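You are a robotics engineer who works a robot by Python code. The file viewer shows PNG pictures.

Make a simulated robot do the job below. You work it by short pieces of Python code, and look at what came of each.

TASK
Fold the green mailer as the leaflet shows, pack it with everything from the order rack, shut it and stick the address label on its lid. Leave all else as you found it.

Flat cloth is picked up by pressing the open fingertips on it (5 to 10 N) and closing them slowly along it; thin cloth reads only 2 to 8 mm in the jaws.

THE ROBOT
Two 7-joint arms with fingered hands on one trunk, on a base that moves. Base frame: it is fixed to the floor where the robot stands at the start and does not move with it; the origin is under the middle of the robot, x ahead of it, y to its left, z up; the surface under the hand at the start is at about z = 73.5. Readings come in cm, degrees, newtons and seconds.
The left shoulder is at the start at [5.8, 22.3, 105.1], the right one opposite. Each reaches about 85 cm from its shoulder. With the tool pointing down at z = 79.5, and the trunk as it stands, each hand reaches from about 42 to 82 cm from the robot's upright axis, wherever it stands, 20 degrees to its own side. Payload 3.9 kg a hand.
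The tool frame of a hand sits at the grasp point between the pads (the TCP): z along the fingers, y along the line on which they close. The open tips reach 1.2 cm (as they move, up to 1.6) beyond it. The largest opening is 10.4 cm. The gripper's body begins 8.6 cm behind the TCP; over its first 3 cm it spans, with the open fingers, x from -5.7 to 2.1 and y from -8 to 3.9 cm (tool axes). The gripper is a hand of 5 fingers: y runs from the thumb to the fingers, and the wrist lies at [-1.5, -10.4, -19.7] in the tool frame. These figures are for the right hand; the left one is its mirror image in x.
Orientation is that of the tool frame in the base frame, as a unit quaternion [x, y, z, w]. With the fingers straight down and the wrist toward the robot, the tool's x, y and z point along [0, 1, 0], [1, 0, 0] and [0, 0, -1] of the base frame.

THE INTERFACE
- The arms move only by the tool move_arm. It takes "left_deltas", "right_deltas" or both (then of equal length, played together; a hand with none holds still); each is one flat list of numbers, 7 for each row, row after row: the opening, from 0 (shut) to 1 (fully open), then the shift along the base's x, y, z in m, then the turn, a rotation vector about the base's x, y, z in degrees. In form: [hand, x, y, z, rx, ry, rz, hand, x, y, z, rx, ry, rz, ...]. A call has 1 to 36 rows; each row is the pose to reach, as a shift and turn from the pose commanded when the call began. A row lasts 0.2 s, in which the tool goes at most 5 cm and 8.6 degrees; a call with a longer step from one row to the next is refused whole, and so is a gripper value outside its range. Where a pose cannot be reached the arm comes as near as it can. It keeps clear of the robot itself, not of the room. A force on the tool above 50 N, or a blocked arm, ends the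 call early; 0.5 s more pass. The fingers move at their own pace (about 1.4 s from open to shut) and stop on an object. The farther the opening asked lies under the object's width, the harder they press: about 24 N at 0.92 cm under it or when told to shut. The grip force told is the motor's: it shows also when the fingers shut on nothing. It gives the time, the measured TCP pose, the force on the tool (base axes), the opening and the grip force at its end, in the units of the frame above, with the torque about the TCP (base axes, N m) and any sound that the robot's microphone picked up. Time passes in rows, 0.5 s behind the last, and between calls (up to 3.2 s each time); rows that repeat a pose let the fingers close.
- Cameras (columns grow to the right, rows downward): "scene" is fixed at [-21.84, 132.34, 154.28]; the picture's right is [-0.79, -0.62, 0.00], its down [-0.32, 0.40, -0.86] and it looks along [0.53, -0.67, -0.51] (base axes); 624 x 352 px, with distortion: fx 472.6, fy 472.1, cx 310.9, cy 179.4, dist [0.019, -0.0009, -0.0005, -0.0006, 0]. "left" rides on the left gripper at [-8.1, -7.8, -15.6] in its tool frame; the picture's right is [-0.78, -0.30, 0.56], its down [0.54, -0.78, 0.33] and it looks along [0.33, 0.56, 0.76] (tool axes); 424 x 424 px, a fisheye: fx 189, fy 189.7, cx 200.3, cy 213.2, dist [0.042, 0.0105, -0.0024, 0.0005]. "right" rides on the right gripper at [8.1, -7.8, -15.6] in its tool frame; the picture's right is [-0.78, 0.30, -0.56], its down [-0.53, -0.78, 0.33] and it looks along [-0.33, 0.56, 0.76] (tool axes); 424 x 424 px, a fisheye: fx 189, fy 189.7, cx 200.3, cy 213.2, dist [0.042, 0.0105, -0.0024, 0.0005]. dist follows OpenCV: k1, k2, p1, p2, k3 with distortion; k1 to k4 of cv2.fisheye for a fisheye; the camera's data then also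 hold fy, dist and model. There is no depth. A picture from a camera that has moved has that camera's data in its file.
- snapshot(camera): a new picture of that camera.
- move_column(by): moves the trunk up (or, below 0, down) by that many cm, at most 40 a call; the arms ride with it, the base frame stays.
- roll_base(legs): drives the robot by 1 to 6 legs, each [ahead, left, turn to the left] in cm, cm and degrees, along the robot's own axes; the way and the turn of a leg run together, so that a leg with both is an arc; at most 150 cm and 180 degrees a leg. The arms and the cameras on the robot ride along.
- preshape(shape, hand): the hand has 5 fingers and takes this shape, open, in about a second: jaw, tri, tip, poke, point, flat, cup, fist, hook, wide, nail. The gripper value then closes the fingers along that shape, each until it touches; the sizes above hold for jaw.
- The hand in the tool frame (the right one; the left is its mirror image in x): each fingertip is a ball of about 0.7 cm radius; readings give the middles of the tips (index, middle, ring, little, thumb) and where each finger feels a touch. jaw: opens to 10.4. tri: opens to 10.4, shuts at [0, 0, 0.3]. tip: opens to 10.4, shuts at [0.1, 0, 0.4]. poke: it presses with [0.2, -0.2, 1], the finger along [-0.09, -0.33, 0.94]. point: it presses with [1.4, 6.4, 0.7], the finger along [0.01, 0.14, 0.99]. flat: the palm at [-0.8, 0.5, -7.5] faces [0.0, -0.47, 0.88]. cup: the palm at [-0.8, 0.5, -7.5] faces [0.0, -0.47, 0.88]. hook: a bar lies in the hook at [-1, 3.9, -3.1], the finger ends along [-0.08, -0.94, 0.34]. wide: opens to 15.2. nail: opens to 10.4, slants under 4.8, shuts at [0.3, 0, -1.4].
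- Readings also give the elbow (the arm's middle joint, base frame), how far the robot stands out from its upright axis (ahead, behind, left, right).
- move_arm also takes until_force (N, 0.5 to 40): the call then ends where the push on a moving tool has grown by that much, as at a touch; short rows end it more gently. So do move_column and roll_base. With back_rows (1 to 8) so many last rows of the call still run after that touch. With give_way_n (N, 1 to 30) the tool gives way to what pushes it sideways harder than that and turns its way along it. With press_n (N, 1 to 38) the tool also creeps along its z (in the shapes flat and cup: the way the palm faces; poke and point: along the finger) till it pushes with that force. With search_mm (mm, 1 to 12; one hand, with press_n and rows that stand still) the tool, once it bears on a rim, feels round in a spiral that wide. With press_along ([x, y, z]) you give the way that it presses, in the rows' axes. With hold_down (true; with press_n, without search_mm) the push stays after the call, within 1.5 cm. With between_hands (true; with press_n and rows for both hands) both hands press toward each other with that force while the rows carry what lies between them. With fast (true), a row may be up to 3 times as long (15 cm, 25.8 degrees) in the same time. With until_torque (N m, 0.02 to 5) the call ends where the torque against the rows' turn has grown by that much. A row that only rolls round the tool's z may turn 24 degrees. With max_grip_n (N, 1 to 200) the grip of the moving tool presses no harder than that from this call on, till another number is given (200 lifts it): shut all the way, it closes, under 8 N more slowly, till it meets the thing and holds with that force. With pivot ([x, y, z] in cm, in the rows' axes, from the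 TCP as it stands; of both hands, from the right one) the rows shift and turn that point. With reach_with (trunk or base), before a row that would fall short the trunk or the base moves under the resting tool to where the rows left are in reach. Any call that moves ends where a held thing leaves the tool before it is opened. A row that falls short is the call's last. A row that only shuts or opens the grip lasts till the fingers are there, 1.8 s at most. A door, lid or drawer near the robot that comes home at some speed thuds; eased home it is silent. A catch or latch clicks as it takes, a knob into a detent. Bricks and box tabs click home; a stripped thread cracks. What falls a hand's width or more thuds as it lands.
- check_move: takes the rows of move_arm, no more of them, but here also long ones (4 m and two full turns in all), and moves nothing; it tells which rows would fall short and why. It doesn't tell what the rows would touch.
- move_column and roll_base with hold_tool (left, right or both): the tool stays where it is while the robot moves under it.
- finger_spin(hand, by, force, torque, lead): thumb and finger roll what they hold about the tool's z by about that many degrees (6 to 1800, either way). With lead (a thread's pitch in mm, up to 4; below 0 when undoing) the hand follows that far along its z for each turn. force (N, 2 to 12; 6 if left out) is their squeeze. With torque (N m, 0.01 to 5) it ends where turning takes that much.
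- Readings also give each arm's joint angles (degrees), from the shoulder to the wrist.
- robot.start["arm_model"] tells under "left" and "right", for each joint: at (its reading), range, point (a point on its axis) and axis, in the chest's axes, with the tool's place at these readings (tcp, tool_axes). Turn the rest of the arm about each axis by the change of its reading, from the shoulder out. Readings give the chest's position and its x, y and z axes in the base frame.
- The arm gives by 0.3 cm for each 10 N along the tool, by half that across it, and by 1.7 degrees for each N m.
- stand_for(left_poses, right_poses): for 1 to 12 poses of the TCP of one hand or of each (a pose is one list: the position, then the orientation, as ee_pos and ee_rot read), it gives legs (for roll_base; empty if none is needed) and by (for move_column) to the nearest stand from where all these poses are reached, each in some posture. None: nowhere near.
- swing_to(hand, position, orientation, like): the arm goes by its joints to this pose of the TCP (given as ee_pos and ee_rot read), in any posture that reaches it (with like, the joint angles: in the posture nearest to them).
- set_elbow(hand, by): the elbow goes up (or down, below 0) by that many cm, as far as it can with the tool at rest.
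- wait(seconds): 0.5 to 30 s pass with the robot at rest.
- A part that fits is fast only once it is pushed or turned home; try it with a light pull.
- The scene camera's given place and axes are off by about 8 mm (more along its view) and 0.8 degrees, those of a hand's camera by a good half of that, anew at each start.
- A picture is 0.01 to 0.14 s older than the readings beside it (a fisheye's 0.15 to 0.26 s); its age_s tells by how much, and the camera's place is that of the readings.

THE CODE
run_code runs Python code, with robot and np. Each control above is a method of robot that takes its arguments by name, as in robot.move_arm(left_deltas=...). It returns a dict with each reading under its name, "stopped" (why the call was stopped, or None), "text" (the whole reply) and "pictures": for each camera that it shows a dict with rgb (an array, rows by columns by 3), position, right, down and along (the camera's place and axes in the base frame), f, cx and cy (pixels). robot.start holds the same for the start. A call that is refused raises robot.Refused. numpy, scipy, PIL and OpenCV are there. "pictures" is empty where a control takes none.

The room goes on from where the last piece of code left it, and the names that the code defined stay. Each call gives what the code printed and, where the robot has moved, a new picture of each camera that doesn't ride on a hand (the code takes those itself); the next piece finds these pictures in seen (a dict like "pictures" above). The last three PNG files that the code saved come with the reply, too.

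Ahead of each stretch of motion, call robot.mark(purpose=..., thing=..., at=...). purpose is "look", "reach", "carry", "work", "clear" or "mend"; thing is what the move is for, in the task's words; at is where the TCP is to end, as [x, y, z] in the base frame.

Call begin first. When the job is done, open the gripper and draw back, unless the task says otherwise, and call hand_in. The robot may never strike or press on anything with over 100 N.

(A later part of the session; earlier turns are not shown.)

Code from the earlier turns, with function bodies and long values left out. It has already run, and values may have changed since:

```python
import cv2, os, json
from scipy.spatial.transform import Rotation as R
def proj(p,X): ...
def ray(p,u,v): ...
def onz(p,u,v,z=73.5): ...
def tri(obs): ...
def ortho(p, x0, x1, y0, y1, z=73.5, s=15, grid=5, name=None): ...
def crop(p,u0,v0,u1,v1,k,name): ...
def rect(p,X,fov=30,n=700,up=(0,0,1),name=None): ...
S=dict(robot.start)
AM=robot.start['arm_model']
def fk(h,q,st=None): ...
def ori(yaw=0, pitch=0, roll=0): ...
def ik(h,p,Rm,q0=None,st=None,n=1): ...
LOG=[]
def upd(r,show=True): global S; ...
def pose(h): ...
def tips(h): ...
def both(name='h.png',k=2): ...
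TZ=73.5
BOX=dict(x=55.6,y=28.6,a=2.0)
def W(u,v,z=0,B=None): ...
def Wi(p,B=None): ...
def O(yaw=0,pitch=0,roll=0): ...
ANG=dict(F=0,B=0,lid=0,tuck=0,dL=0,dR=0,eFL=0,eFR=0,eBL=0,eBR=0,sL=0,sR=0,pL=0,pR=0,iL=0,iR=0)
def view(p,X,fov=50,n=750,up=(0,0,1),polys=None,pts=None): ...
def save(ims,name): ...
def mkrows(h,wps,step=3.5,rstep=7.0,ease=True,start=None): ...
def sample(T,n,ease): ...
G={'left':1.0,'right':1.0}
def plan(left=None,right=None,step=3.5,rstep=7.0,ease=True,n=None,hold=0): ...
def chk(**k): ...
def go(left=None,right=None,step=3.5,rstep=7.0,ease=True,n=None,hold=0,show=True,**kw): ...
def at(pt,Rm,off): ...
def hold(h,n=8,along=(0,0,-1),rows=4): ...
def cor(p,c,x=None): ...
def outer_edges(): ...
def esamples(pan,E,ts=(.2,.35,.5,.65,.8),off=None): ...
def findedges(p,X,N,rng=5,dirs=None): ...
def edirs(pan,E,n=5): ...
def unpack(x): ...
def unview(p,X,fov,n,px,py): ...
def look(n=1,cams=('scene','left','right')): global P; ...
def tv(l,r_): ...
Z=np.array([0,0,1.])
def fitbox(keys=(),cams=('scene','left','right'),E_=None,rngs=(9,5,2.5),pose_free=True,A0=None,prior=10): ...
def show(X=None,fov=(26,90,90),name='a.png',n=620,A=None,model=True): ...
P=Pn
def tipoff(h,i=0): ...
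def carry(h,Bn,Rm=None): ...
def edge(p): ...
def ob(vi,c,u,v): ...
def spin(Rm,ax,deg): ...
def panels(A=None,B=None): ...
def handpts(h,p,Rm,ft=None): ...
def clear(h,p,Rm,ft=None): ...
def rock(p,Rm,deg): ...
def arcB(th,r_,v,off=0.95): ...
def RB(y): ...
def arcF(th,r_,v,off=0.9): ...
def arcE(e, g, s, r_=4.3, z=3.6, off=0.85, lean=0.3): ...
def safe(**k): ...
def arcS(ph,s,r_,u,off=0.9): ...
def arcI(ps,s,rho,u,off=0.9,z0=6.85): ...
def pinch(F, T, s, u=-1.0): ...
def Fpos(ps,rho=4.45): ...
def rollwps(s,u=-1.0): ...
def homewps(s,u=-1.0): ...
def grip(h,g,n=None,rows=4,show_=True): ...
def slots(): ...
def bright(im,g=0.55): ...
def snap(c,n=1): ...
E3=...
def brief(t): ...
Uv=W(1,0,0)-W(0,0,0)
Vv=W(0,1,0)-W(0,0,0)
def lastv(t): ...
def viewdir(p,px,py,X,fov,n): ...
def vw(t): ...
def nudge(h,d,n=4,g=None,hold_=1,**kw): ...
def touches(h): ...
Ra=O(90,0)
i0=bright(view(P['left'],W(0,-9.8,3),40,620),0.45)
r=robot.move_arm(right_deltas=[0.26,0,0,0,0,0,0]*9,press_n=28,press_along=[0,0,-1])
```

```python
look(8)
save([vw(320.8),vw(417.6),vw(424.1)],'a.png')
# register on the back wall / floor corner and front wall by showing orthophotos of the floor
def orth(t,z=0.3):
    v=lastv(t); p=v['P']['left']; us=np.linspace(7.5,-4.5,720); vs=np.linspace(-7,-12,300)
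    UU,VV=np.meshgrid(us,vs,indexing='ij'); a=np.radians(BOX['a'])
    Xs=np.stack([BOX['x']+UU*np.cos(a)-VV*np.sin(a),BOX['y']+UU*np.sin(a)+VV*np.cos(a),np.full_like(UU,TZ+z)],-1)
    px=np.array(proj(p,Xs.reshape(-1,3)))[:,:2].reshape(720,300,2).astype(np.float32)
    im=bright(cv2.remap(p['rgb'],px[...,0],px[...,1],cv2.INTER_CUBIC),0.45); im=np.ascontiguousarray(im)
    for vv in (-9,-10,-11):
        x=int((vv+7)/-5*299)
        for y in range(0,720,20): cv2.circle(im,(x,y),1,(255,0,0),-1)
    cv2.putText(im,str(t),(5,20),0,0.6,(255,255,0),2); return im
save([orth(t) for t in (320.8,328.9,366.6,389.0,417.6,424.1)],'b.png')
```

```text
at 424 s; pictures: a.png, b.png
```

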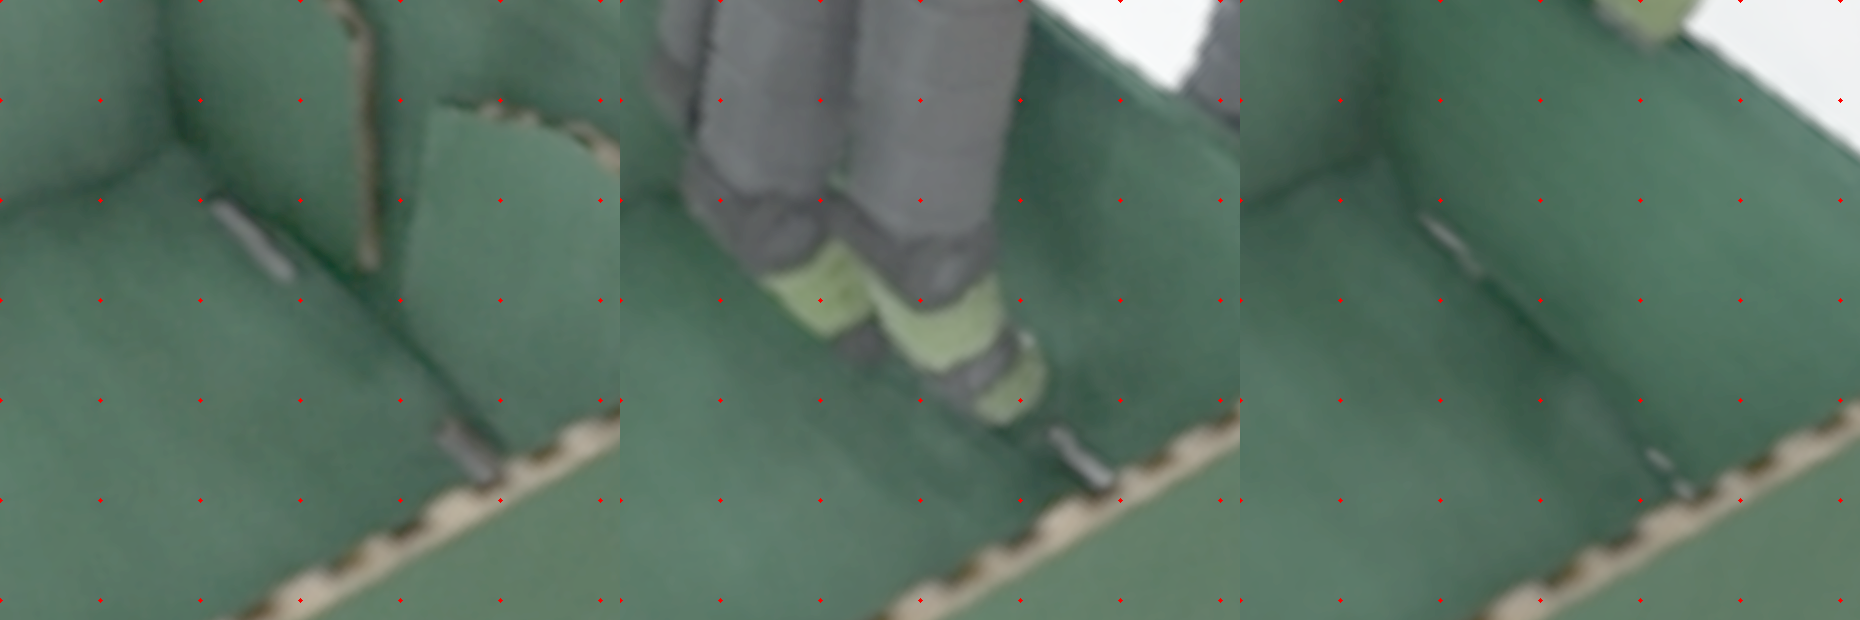

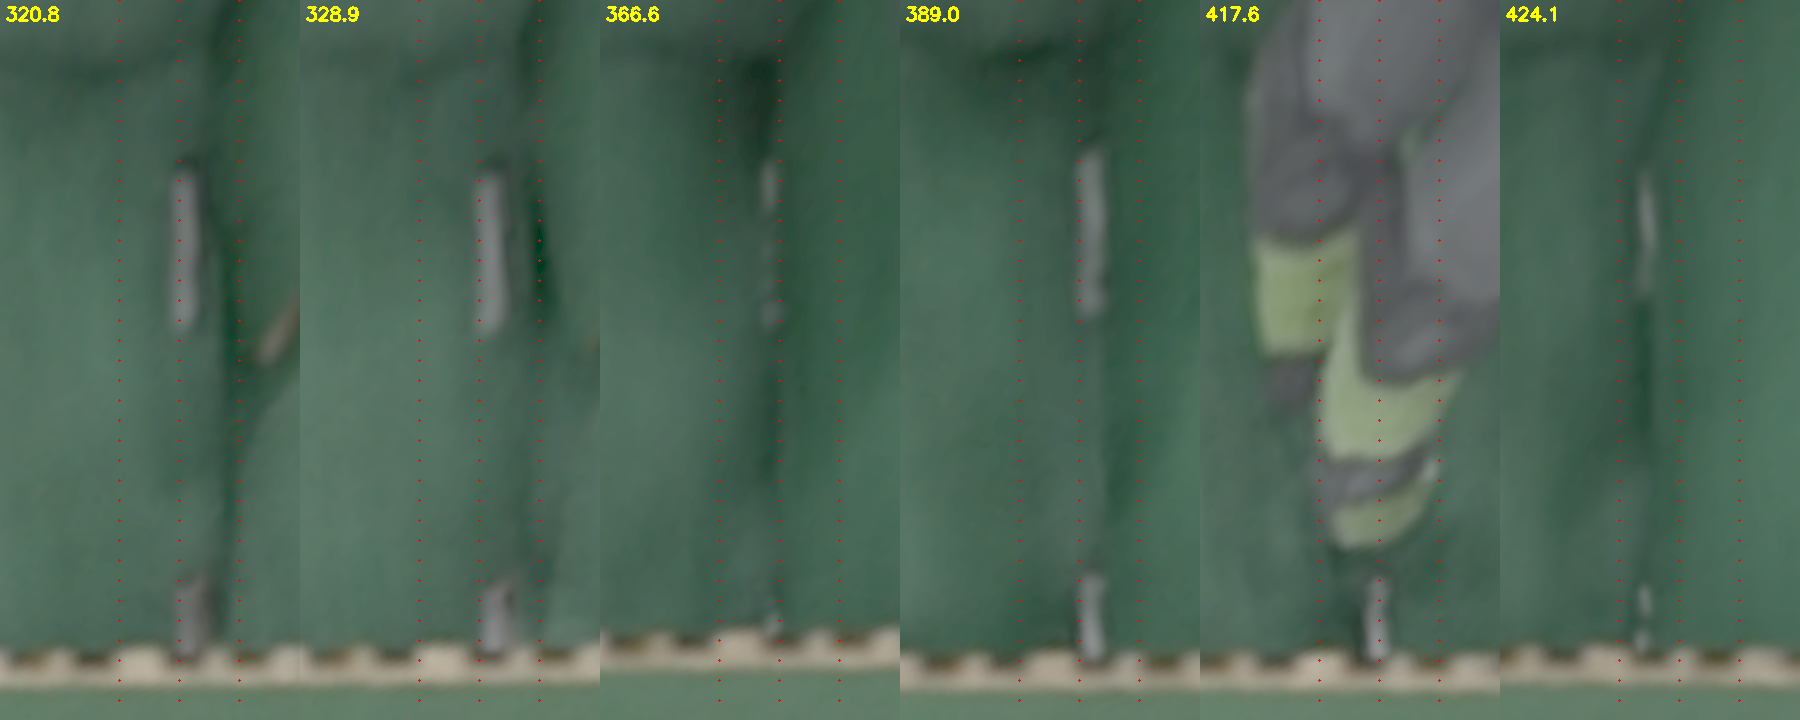

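```python
def jawtips(h,g):
    s=np.array([1 if h=='right' else -1,1,1.]); y=np.interp(g,[0,0.1,0.26,0.5,1],[0.7,1.15,2.0,3.3,5.9])
    return np.array([[0.6,y,0.35],[-1.1,y,0.4],[-2.75,y+0.1,0],[-4.3,y+0.25-0.45*max(0,g-0.5)*2,-1.25-0.65*max(0,g-0.5)*2],[0,-y-0.1,0.27]])*s
def hand2(h,p,Rm,g=None,ft=None):
    s=np.array([1 if h=='right' else -1,1,1.]); ft=jawtips(h,G[h] if g is None else g) if ft is None else np.array(ft)
    pts=[((-1.5,-10.4,-19.7),4.5,'wrist'),((-1.5,-7.5,-16.5),3.7,'cuff'),((-1.5,-4.5,-13.5),2.6,'heel'),((0.5,-1,-10.5),1.9,'palm'),((-1.5,-1,-10.8),1.9,'palm'),((-3.7,-1,-10.5),1.9,'palm'),((8.1,-7.8,-15.6),1.4,'cam'),((8.9,-9.0,-17.3),2.2,'cam'),((4,-9,-17),1.5,'bracket')]
    out=[(np.array(a)*s,r_,n) for a,r_,n in pts]
    for i,m in enumerate([(1.3,2.6,-8),(-0.8,2.8,-8),(-2.8,2.6,-8),(-4.6,1.8,-8.5)]):
        m=np.array(m)*s; t=ft[i]; pip=np.array([(m[0]+t[0])/2,0.58*t[1]+2.9-(0.4 if i==3 else 0),t[2]-3.5])
        for a,b,r0,r1,nm in ((m,pip,1.1,1.0,'p'),(pip,t,1.0,0.7,'d')):
            for k in (0,.33,.66,1): out.append((a+(b-a)*k,r0+(r1-r0)*k,'imrl'[i]+nm+str(k)))
    m=np.array((0.6,-4.8,-10.5))*s; t=ft[4]; ip=np.array([0.3*s[0],0.5*t[1]-2.9,-4.0])
    for a,b,r0,r1,nm in ((m,ip,1.8,1.25,'p'),(ip,t,1.05,0.7,'d')):
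        for k in (0,.33,.66,1): out.append((a+(b-a)*k,r0+(r1-r0)*k,'t'+nm+str(k)))
    return np.array([a for a,_,_ in out])@Rm.T+p,np.array([b for _,b,_ in out]),[n for _,_,n in out]
def hh(A,B):
    d=np.linalg.norm(A[0][:,None]-B[0][None],axis=2)-A[1][:,None]-B[1][None]; i,j=np.unravel_index(d.argmin(),d.shape); return round(float(d[i,j]),1),A[2][i],B[2][j]
def boxclear(H,B=None):
    X=np.array([Wi(x,B) for x in H[0]]); out={}
    for k,(lo,hi) in dict(R=((-6.7,-11,0),(6.7,-9.9,7)),L=((-6.7,9.9,0),(6.7,11,6.9)),F=((-7.2,-10.7,0),(-6.6,10.7,6.75)),Bk=((6.6,-10.7,0),(7.2,10.7,6.75)),lid=((7.2,-15.3,6.75),(9,15.3,25.5)),floor=((-6.7,-11,-1),(6.7,11,0.3))).items():
        d=np.linalg.norm(np.maximum(0,np.maximum(np.array(lo)-X,X-np.array(hi))),axis=1)-H[1]; i=d.argmin(); out[k]=(round(float(d[i]),1),H[2][i])
    return out
HR=hand2('right',*pose('right'))
for yaw,roll,u in ((0,-22,0),(-10,-25,0),(-15,-28,0.5),(5,-22,0.5)):
    Rm=O(yaw,0,roll); it=jawtips('left',0.15)[0]; p=at(W(u,-9.2,2.3),Rm,it); HL=hand2('left',p,Rm,0.15)
    q,e=ik('left',p,Rm); print(yaw,roll,np.round(Wi(p),1),hh(HL,HR),boxclear(HL),np.round(q),round(e,2))
print(AM['left']['range'])
```

```text
0 -22 [-1.4 -8.5  2.4] (-0.4, 'ip0', 'mp1') {'R': (0.0, 'id1'), 'L': (9.8, 'palm'), 'F': (0.3, 'tp1'), 'Bk': (3.2, 'rp1'), 'lid': (4.0, 'id0'), 'floor': (0.4, 'rd1')} [ 27.   8. -44. 106.  16. -74.  45.] 0.0
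-10 -25 [-1.3 -8.3  2.4] (0.0, 'ip0', 'mp1') {'R': (0.0, 'id1'), 'L': (9.0, 'palm'), 'F': (0.7, 'tp1'), 'Bk': (2.4, 'lp1'), 'lid': (3.4, 'rp0.66'), 'floor': (0.2, 'rd1')} [ 30.  12. -44. 103.  30. -68.  35.] 0.0
-15 -28 [-0.7 -8.2  2.3] (0.2, 'ip0', 'rp1') {'R': (-0.0, 'id1'), 'L': (8.2, 'cuff'), 'F': (1.5, 'tp0.66'), 'Bk': (1.3, 'lp1'), 'lid': (2.5, 'rp0.33'), 'floor': (0.0, 'rd1')} [ 32.  14. -43.  99.  40. -65.  28.] 0.0
5 -22 [-1.  -8.6  2.4] (-0.2, 'ip0', 'mp1') {'R': (-0.0, 'id1'), 'L': (10.0, 'lp0'), 'F': (0.6, 'tp1'), 'Bk': (2.9, 'ip1'), 'lid': (3.6, 'ip1'), 'floor': (0.4, 'rd1')} [ 26.   6. -44. 106.  10. -75.  49.] 0.0
[[-66.0, 170.0], [-23.0, 147.0], [-147.0, 147.0], [2.0, 144.0], [-164.0, 164.0], [-115.0, 115.0], [-172.0, 172.0]]
at 424 s; pictures: none, as the robot has not moved
```

```python
p,Rm=pose('right'); cp=np.array([0,1.9,1.1]); c=p+Rm@cp
Rb=R.from_rotvec(Uv*np.radians(18)).as_matrix()@Rm
pb=at(c+0.3*Z,Rb,cp)
HR=hand2('right',pb,Rb)
RL=O(-8,0,-27); it=jawtips('left',0.15)[0]; pl=at(W(0.7,-9.2,2.55),RL,it); HL=hand2('left',pl,RL,0.15)
print(hh(HL,HR),boxclear(HL))
robot.mark(purpose='mend',thing='right side wall of the green mailer',at=[float(x) for x in pl])
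r=safe(right=[(pb,Rb)],n=4,hold=2,press_n=18,press_along=[0,0,-1],hold_down=True); print(touches('right'))
p0,R0_=pose('left')
r=safe(left=[(p0+1.3*Z,R0_,0.45),(W(0,-1.5,3.2),O(-20,2,-14),0.25),(pl+1.0*Vv,RL,0.15)],step=2.5,rstep=6); print(touches('right'))
look(3)
print([np.round(Wi(t),2) for t in tips('left')])
save([bright(view(P['left'],W(0,-9.3,3),60,620),0.45),bright(view(P['right'],W(0,-9,4),60,620),0.45),bright(view(P['scene'],W(0,-5,6),14,620),0.6)],'a.png')
```

```text
(1.2, 'ip0.66', 'rd1') {'R': (0.0, 'id1'), 'L': (8.7, 'palm'), 'F': (1.3, 'tp1'), 'Bk': (1.9, 'rp1'), 'lid': (2.9, 'rp0.66'), 'floor': (0.3, 'rd1')}
t 425.8 stopped: None
  left [45.58 33.73 75.  ] F [0.9, -0.1, 15.8] w 5.36 g 0.1 jaw q [39, 27, -51, 107, 32, -70, 11]
  right [43.   17.99 80.98] F [-2.4, -4.0, 14.8] w 2.97 g 0.1 jaw q [32, 43, -34, 106, 88, -60, -46]
  extra {'left_mean force': [0.75, 0.66, 14.7], 'left_still pressing with': 15, 'left_touch': [[-0.95, 3.82, 1.2], None, None, None, [-0.37, -3.81, 1.23]], 'right_mean force': [-2.38, -4.03, 14.01], 'right_still pressing with': 18, 'right_touch': [[0.98, 2.34, 1.17], [-0.68, 2.01, 1.12], None, None, None], "right joints allow a turn about the tool's z of": [130.0, -160.0]}
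[array([-1.27, -9.95,  7.13]), array([  0.39, -10.29,   7.09]), None, None, None]
t 426.9 stopped: stopped in row 3 (left hand): the held thing left the tool; the commanded pose is now the measured one
  left [45.44 33.41 75.42] F [-0.4, 0.0, -0.7] w 2.63 g 18.2 jaw q [38, 26, -50, 108, 33, -71, 12]
  right [42.86 18.14 80.98] F [-4.9, -1.7, 19.1] w 2.81 g 0.1 jaw q [32, 43, -34, 106, 88, -60, -46]
  extra {'right_still pressing with': 18, 'right_touch': [[0.99, 2.1, 1.27], [-0.71, 1.94, 1.12], None, None, None], "left joints allow a turn about the tool's z of": [190.0, -100.0], 'stopped in row 3 (left hand)': 'the held thing left the tool; the commanded pose is now the measured one'}
[array([ -1.45, -10.02,   6.97]), array([  0.25, -10.23,   7.08]), None, None, None]
[array([-0.08,  1.91,  1.83]), array([1.21, 3.07, 1.81]), array([2.7 , 4.05, 2.09]), array([3.56, 5.38, 3.42]), array([-1.18,  2.96,  2.21])]
at 427 s; pictures: scene, a.png
```

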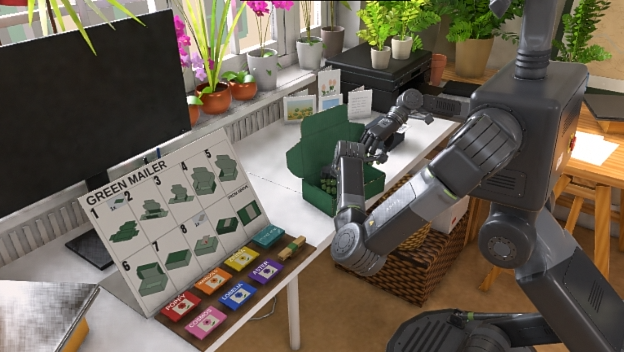

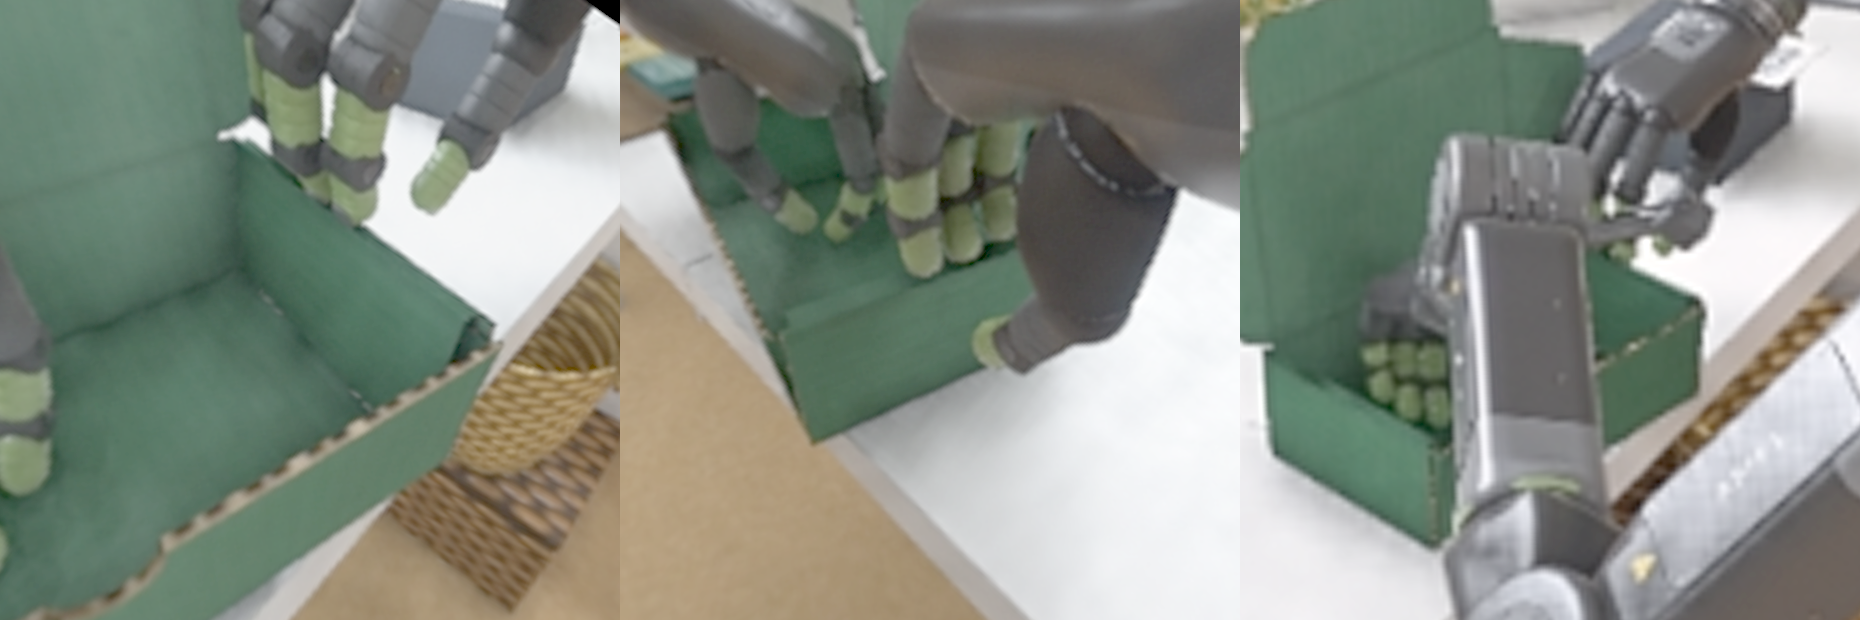

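```python
G['left']=0.15
r=safe(left=[(W(0,-1.5,3.2),O(-20,2,-14),0.15),(pl+1.0*Vv,RL,0.15)],step=2.5,rstep=6); print(touches('right'))
look(3)
print([np.round(Wi(t),2) for t in tips('left')])
save([bright(view(P['left'],W(0,-9.3,3),60,620),0.45),bright(view(P['right'],W(0,-9,4),60,620),0.45),bright(view(P['scene'],W(0,-5,6),14,620),0.6)],'a.png')
```

```text
t 430.2 stopped: None
  left [43.87 23.22 75.95] F [-0.5, 0.7, 2.8] w 1.59 g 0.0 jaw q [30, 13, -42, 103, 31, -67, 36]
  right [42.91 18.12 80.99] F [-2.6, -1.5, 18.6] w 2.82 g 0.1 jaw q [32, 42, -34, 106, 88, -60, -46]
  extra {'left_touch': [None, None, [3.09, 1.3, 0.87], None, None], 'right_still pressing with': 18, 'right_touch': [[0.95, 2.15, 1.17], [-0.61, 1.88, 1.22], None, None, None], "left joints allow a turn about the tool's z of": [190.0, -70.0]}
[array([ -1.36, -10.02,   7.09]), array([  0.21, -10.26,   6.97]), None, None, None]
[array([ 0.84, -8.15,  2.41]), array([ 1.14, -6.66,  1.56]), array([ 1.37, -5.17,  1.25]), array([ 1.77, -3.25,  1.66]), array([-2.09, -7.25,  2.23])]
at 430 s; pictures: scene, a.png
```

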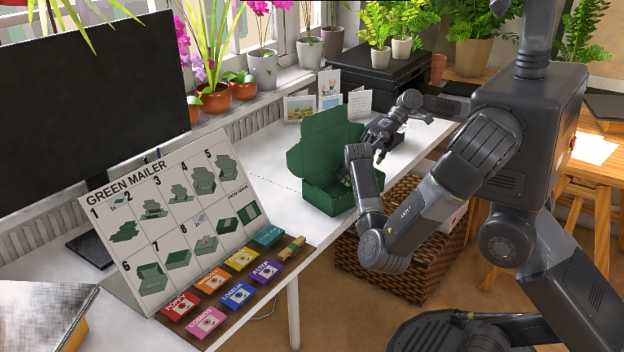

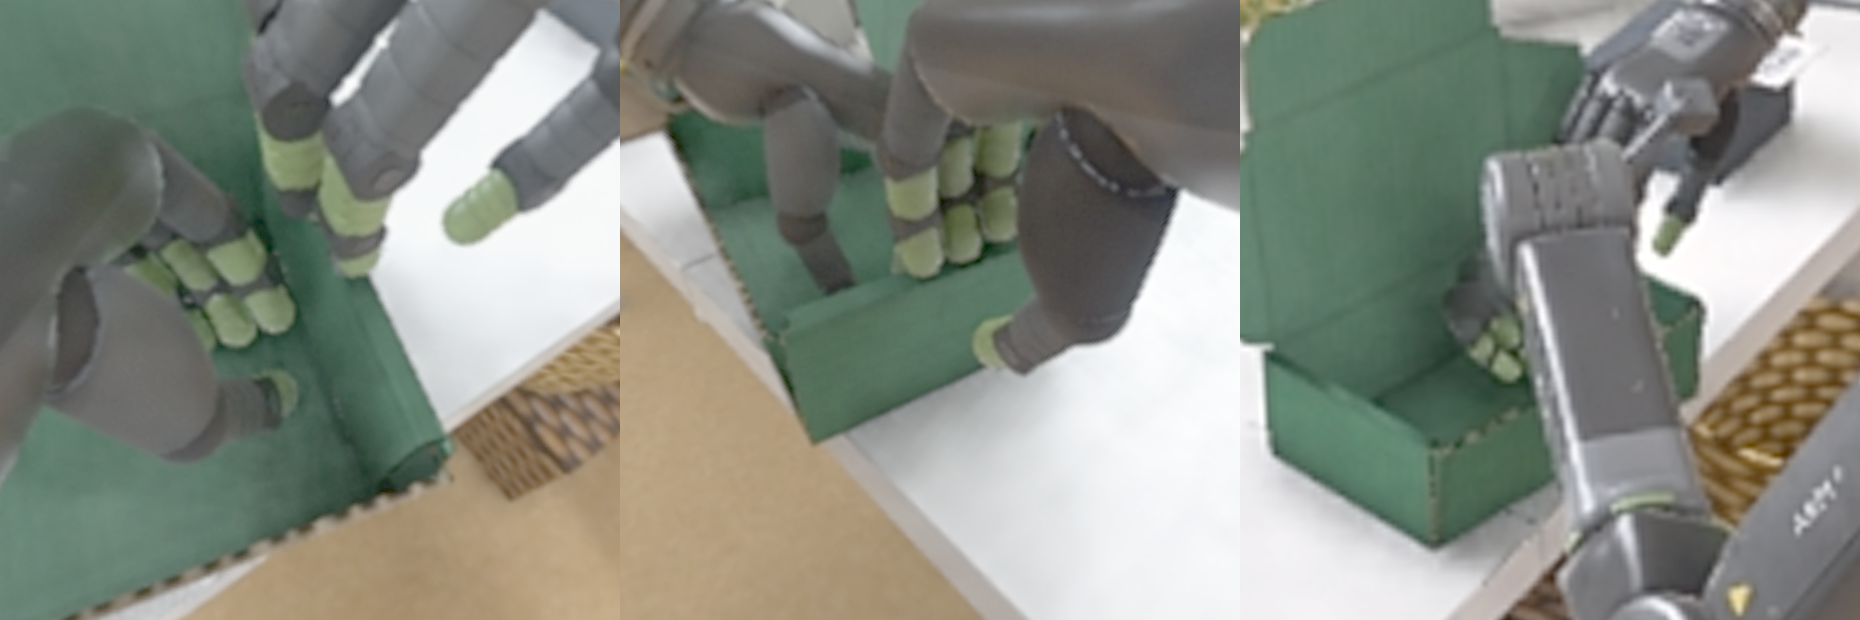

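```python
p0,Rm=pose('left')
robot.mark(purpose='work',thing='right side wall of the green mailer, tabs into the slots',at=[float(x) for x in p0-1.4*Vv+0.3*Z])
r=safe(left=[(p0-0.45*Vv+0.3*Z,Rm),(p0-1.45*Vv+0.3*Z,Rm)],n=14,ease=False,hold=2,until_force=10); print(touches('right'),touches('left'))
look(3)
print([np.round(Wi(t),2) for t in tips('left')])
save([bright(view(P['left'],W(-2,-9.8,3),35,620),0.45),bright(view(P['right'],W(-3,-10,4),45,620),0.45),bright(view(P['scene'],W(0,-5,6),14,620),0.6)],'a.png')
```

```text
t 433.9 stopped: None
  left [43.93 22.27 76.12] F [1.5, 8.2, 0.0] w 1.63 g 0.2 jaw q [30, 12, -43, 103, 29, -68, 37]
  right [43.11 18.19 80.8 ] F [-2.6, -3.0, 18.3] w 2.86 g 0.1 jaw q [32, 43, -34, 106, 88, -60, -46]
  extra {'left_mean force': [1.66, 7.78, 0.27], 'left_touch': [[-1.01, 1.4, 1.21], None, None, None, None], 'right_mean force': [-2.03, -2.24, 17.88], 'right_still pressing with': 18, 'right_touch': [[0.98, 2.06, 1.17], [-0.74, 1.79, 1.09], None, None, None], "left joints allow a turn about the tool's z of": [190.0, -70.0]}
[array([ -1.2 , -10.  ,   6.86]), array([  0.52, -10.28,   6.87]), None, None, None] [array([ 0.97, -9.79,  1.99]), None, None, None, None]
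[array([ 1.09, -9.06,  2.57]), array([ 1.38, -7.56,  1.74]), array([ 1.59, -6.07,  1.44]), array([ 1.98, -4.15,  1.85]), array([-1.84, -8.18,  2.4 ])]
at 434 s; pictures: scene, a.png
```

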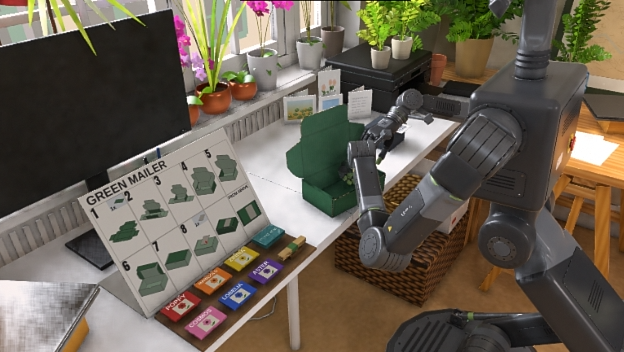

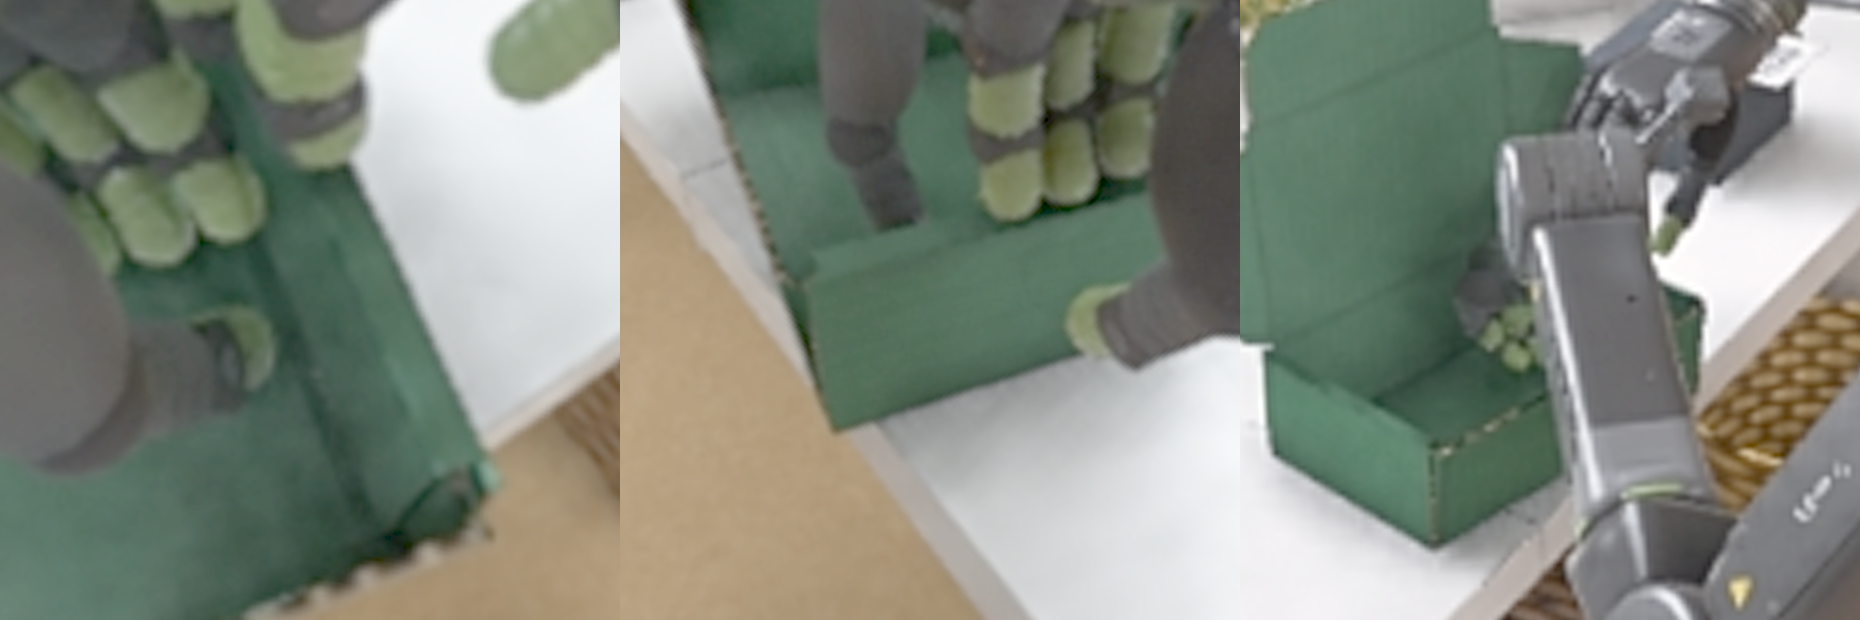

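```python
look(8); print(np.round(Wi(P['left']['position']),1))
a=bright(view(P['left'],W(-3,-9.8,2),24,800),0.4)
v=lastv(430.2); b=bright(view(v['P']['left'],W(-3,-9.8,2),24,800),0.4)
save([b,a],'a.png')
A,B=fitbox([],E_=E3,rngs=(4,2.5)); print(B,BOX)
```

```text
[-8.2 -7.4 20.2]
fit [ 45.91  30.22 -11.54] [('scene', 41), ('left', 10), ('right', 4)] rms 0.75
{'x': np.float64(45.9054313830823), 'y': np.float64(30.222949669374437), 'a': np.float64(-11.53977005417694), 'z': 0.25} {'x': np.float64(45.751702436199665), 'y': np.float64(30.23732746486933), 'a': np.float64(-11.281464765682555), 'z': 0.25}
at 434 s; pictures: a.png
```

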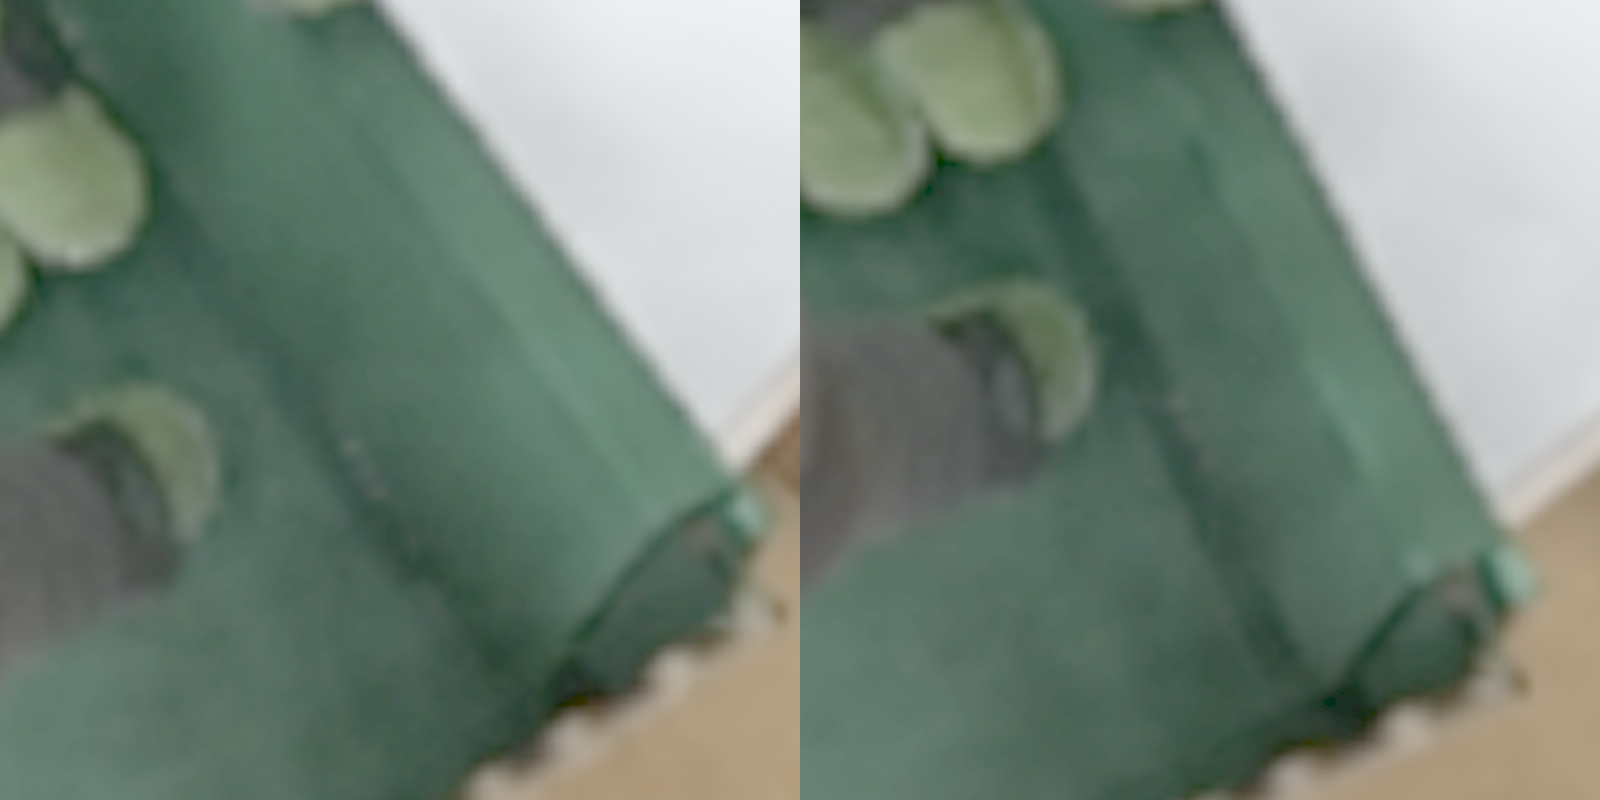

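```python
Xc=W(-3,-9.8,2)
for p_,pts_ in ((v['P']['left'],[(355,450),(378,492)]),(P['left'],[(378,405),(408,460)])):
    for q in pts_:
        uv=unview(p_,Xc,24,800,*q); print(np.round(Wi(onz(p_,uv[0],uv[1],TZ+0.45)),2))
# front wall's right top corner and outer wall's top corner as references
for p_,pts_ in ((v['P']['left'],[(778,612),(755,520)]),(P['left'],[(720,680),(720,585)])):
    for q in pts_:
        uv=unview(p_,Xc,24,800,*q); print('ref',np.round(Wi(onz(p_,uv[0],uv[1],TZ+6.7)),2))
save([orth(t) for t in (424.1,430.2,433.9)],'b.png')
```

```text
[-2.75 -9.38  0.45]
[-3.29 -9.33  0.45]
[-2.52 -9.76  0.45]
[-3.22 -9.8   0.45]
ref [ -7.26 -10.24   6.7 ]
ref [ -6.62 -10.51   6.7 ]
ref [ -7.23 -10.39   6.7 ]
ref [ -6.61 -10.71   6.7 ]
at 434 s; pictures: b.png
```

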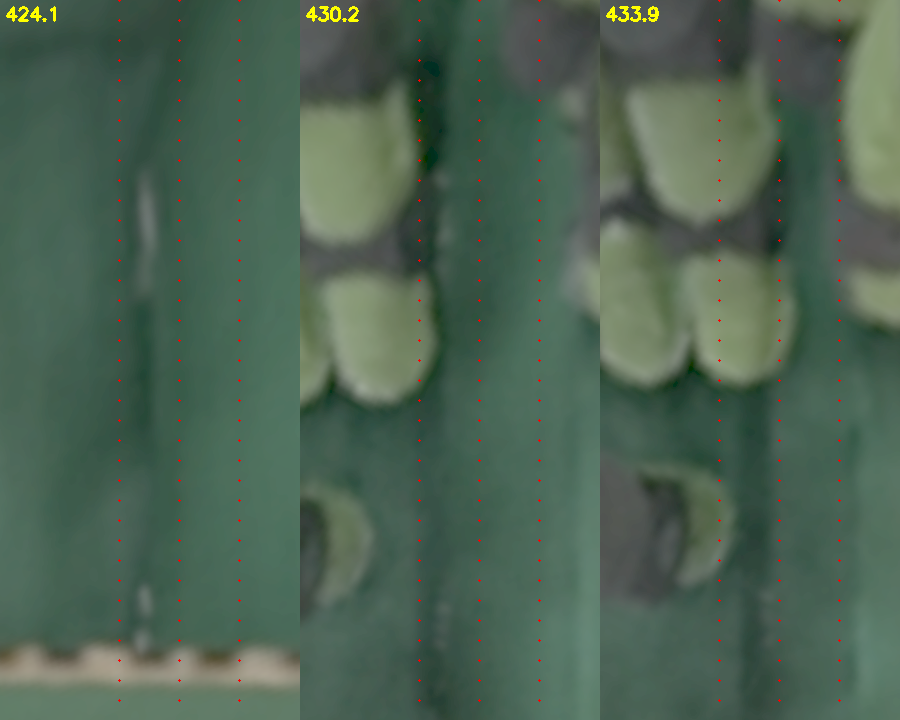

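```python
r=nudge('left',-0.35*Vv,n=7,hold_=3); print(touches('right'),touches('left'))
look(6)
save([orth(433.9),orth(S['time_s'])],'b.png')
save([bright(view(P['left'],W(-3,-9.8,2),24,800),0.4)],'a.png')
```

```text
t 436.1 stopped: None
  left [43.96 22.09 76.18] F [2.2, 12.8, -1.0] w 1.71 g 0.0 jaw q [33, 14, -47, 103, 30, -67, 41]
  right [43.   17.96 80.73] F [-3.4, -5.3, 19.4] w 2.83 g 0.0 jaw q [32, 43, -34, 106, 88, -60, -46]
  extra {'left_mean force': [2.24, 11.99, 0.0], 'left_touch': [[-0.99, 1.5, 1.17], None, None, None, None], 'right_mean force': [-3.36, -5.13, 18.29], 'right_still pressing with': 18, 'right_touch': [[0.91, 2.07, 1.2], [-0.83, 1.87, 1.13], None, None, None], "left joints allow a turn about the tool's z of": [190.0, -70.0]}
[array([ -1.19, -10.23,   6.77]), array([  0.55, -10.44,   6.79]), None, None, None] [array([ 1.14, -9.93,  2.07]), None, None, None, None]
at 436 s; pictures: scene, b.png, a.png
```

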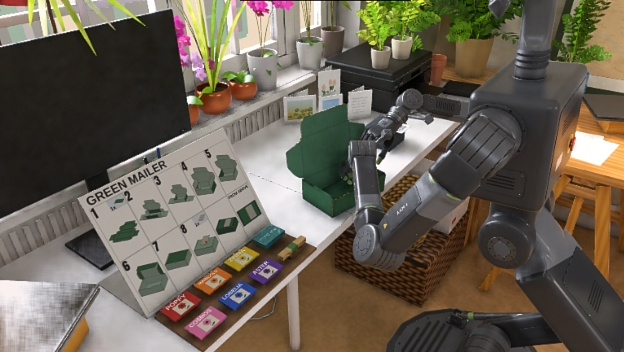

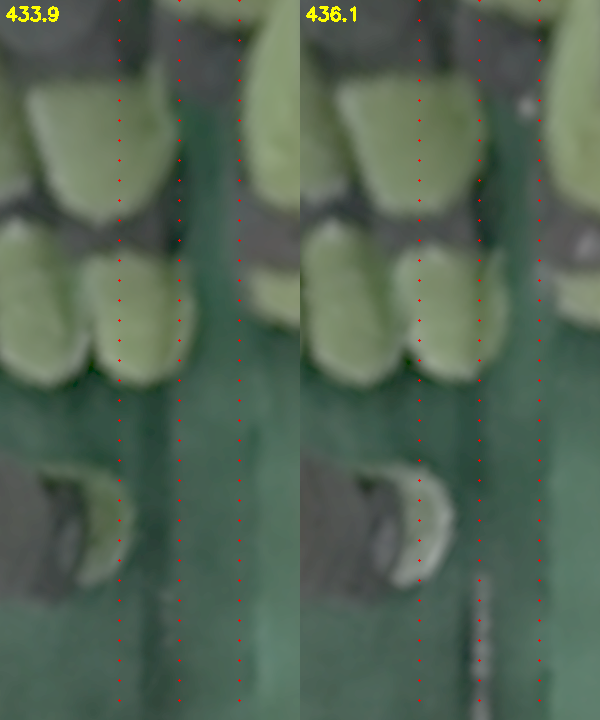

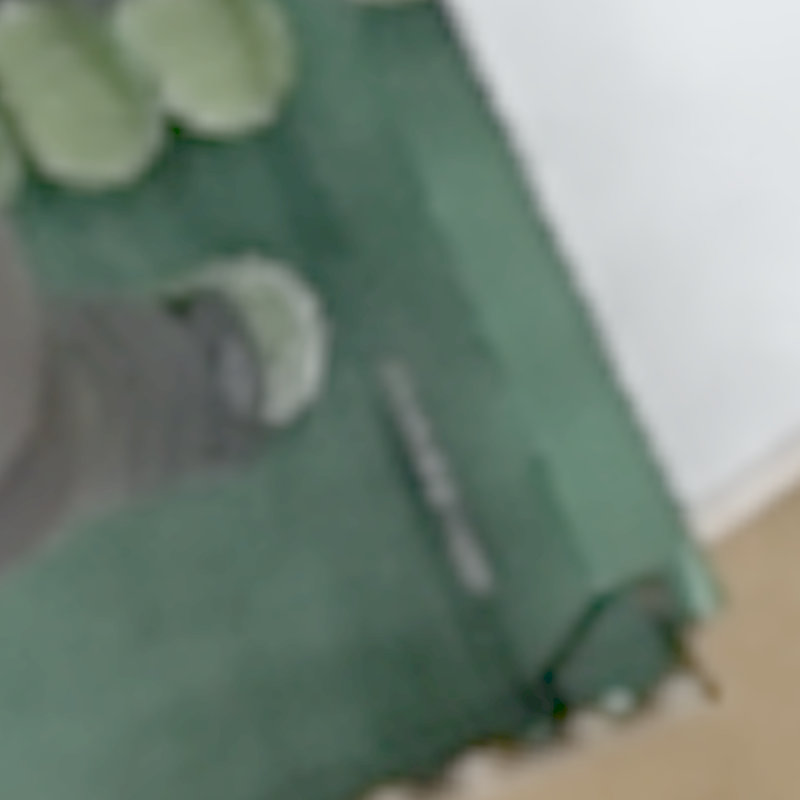

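```python
r=nudge('left',1.0*Vv,n=8,hold_=3); print(touches('right'),touches('left'))
look(6)
save([orth(436.1),orth(S['time_s'])],'b.png')
save([bright(view(P['left'],W(-3,-9.8,2),24,800),0.4)],'a.png')
```

```text
t 438.8 stopped: None
  left [43.81 22.59 76.21] F [0.4, 0.1, 0.4] w 1.66 g 0.0 jaw q [32, 15, -46, 103, 31, -66, 40]
  right [42.97 17.93 80.73] F [-1.4, -2.6, 18.7] w 2.7 g 0.0 jaw q [32, 43, -34, 106, 88, -60, -46]
  extra {'left_mean force': [-0.05, -0.19, -0.09], 'right_mean force': [-2.5, -3.26, 17.06], 'right_still pressing with': 18, 'right_touch': [[0.98, 2.09, 1.22], [-0.81, 1.9, 1.25], None, None, None], "left joints allow a turn about the tool's z of": [190.0, -140.0], 'heard': 'click, click'}
[array([ -1.29, -10.23,   6.76]), array([  0.5 , -10.41,   6.69]), None, None, None] []
at 439 s; pictures: scene, b.png, a.png
```

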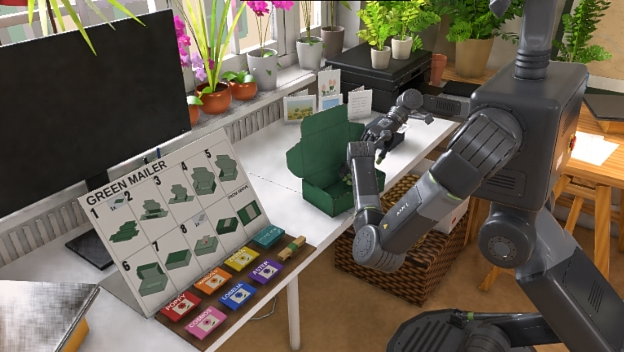

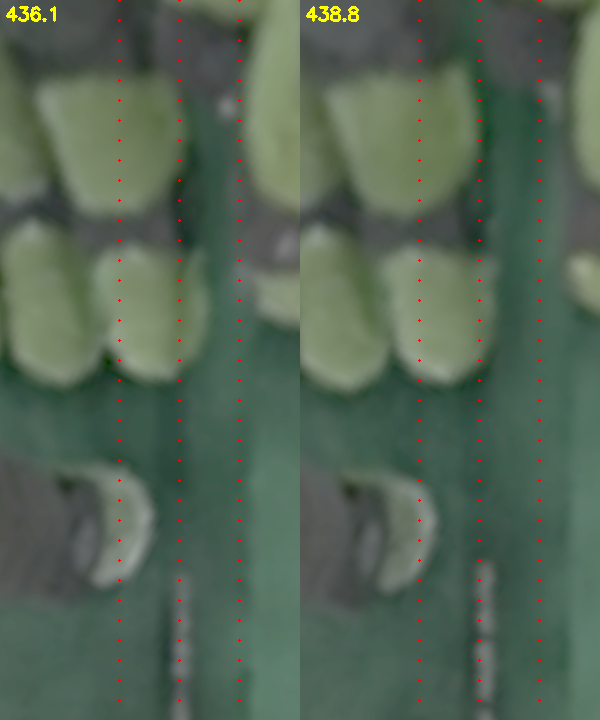

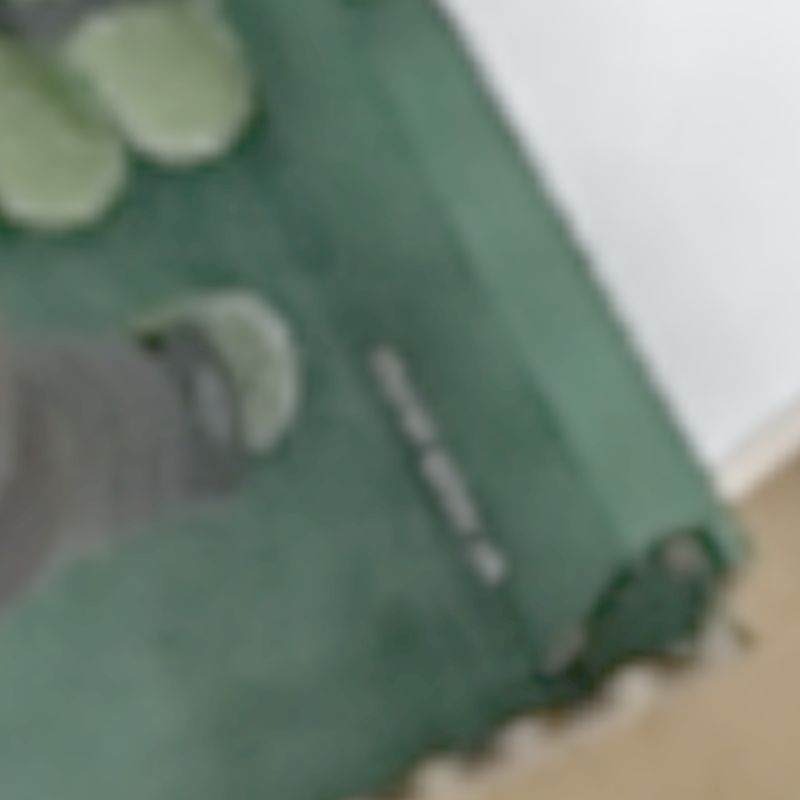

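```python
BOX.update(x=45.9,y=30.2,a=-11.5); ANG['F']=86
p0,Rm=pose('left')
hov=np.array([43.5,58,89.])
robot.mark(purpose='reach',thing='order rack',at=[float(x) for x in hov])
wp=[(p0+2.5*Vv+1.5*Z,O(-10,0,-24),0.15),(W(-1.2,0,10.5),O(-2,3,-8),0.3),(W(-2.5,12,14),ori(-2,3,0),0.6),(hov,ori(2,3,0),0.75)]
for w in wp: print(boxclear(hand2('left',*w)))
r=safe(left=wp,step=3.8)
look(4)
save([view(P['left'],np.array([46,72,76.]),80,900),view(P['scene'],np.array([46,77,76.]),26,900)],'a.png')
```

```text
{'R': (2.9, 'id1'), 'L': (7.4, 'palm'), 'F': (1.7, 'tp1'), 'Bk': (1.7, 'lp1'), 'lid': (2.3, 'lp1'), 'floor': (2.1, 'rd1')}
{'R': (9.1, 'id1'), 'L': (6.4, 'ld1'), 'F': (3.9, 'td1'), 'Bk': (5.7, 'rd1'), 'lid': (3.2, 'rp1'), 'floor': (9.1, 'md1')}
{'R': (21.5, 'td1'), 'L': (5.9, 'td1'), 'F': (6.1, 'td1'), 'Bk': (8.2, 'id1'), 'lid': (3.7, 'ip1'), 'floor': (12.5, 'td1')}
{'R': (34.9, 'cam'), 'L': (17.0, 'td1'), 'F': (17.2, 'td1'), 'Bk': (20.4, 'id1'), 'lid': (14.2, 'ip1'), 'floor': (20.8, 'td1')}
t 441.7 stopped: None
  left [43.48 58.15 88.87] F [0.2, 0.3, 0.0] w 7.83 g 0.0 jaw q [29, 56, -18, 127, 43, -86, 40]
  right [43.02 17.97 80.73] F [-0.8, -4.0, 17.1] w 2.75 g 0.1 jaw q [32, 42, -34, 106, 88, -60, -46]
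  extra {'right_still pressing with': 18, 'right_touch': [[1.0, 2.1, 1.19], [-0.75, 1.95, 1.2], None, None, None], "left joints allow a turn about the tool's z of": [220.0, -110.0]}
at 442 s; pictures: scene, a.png
```

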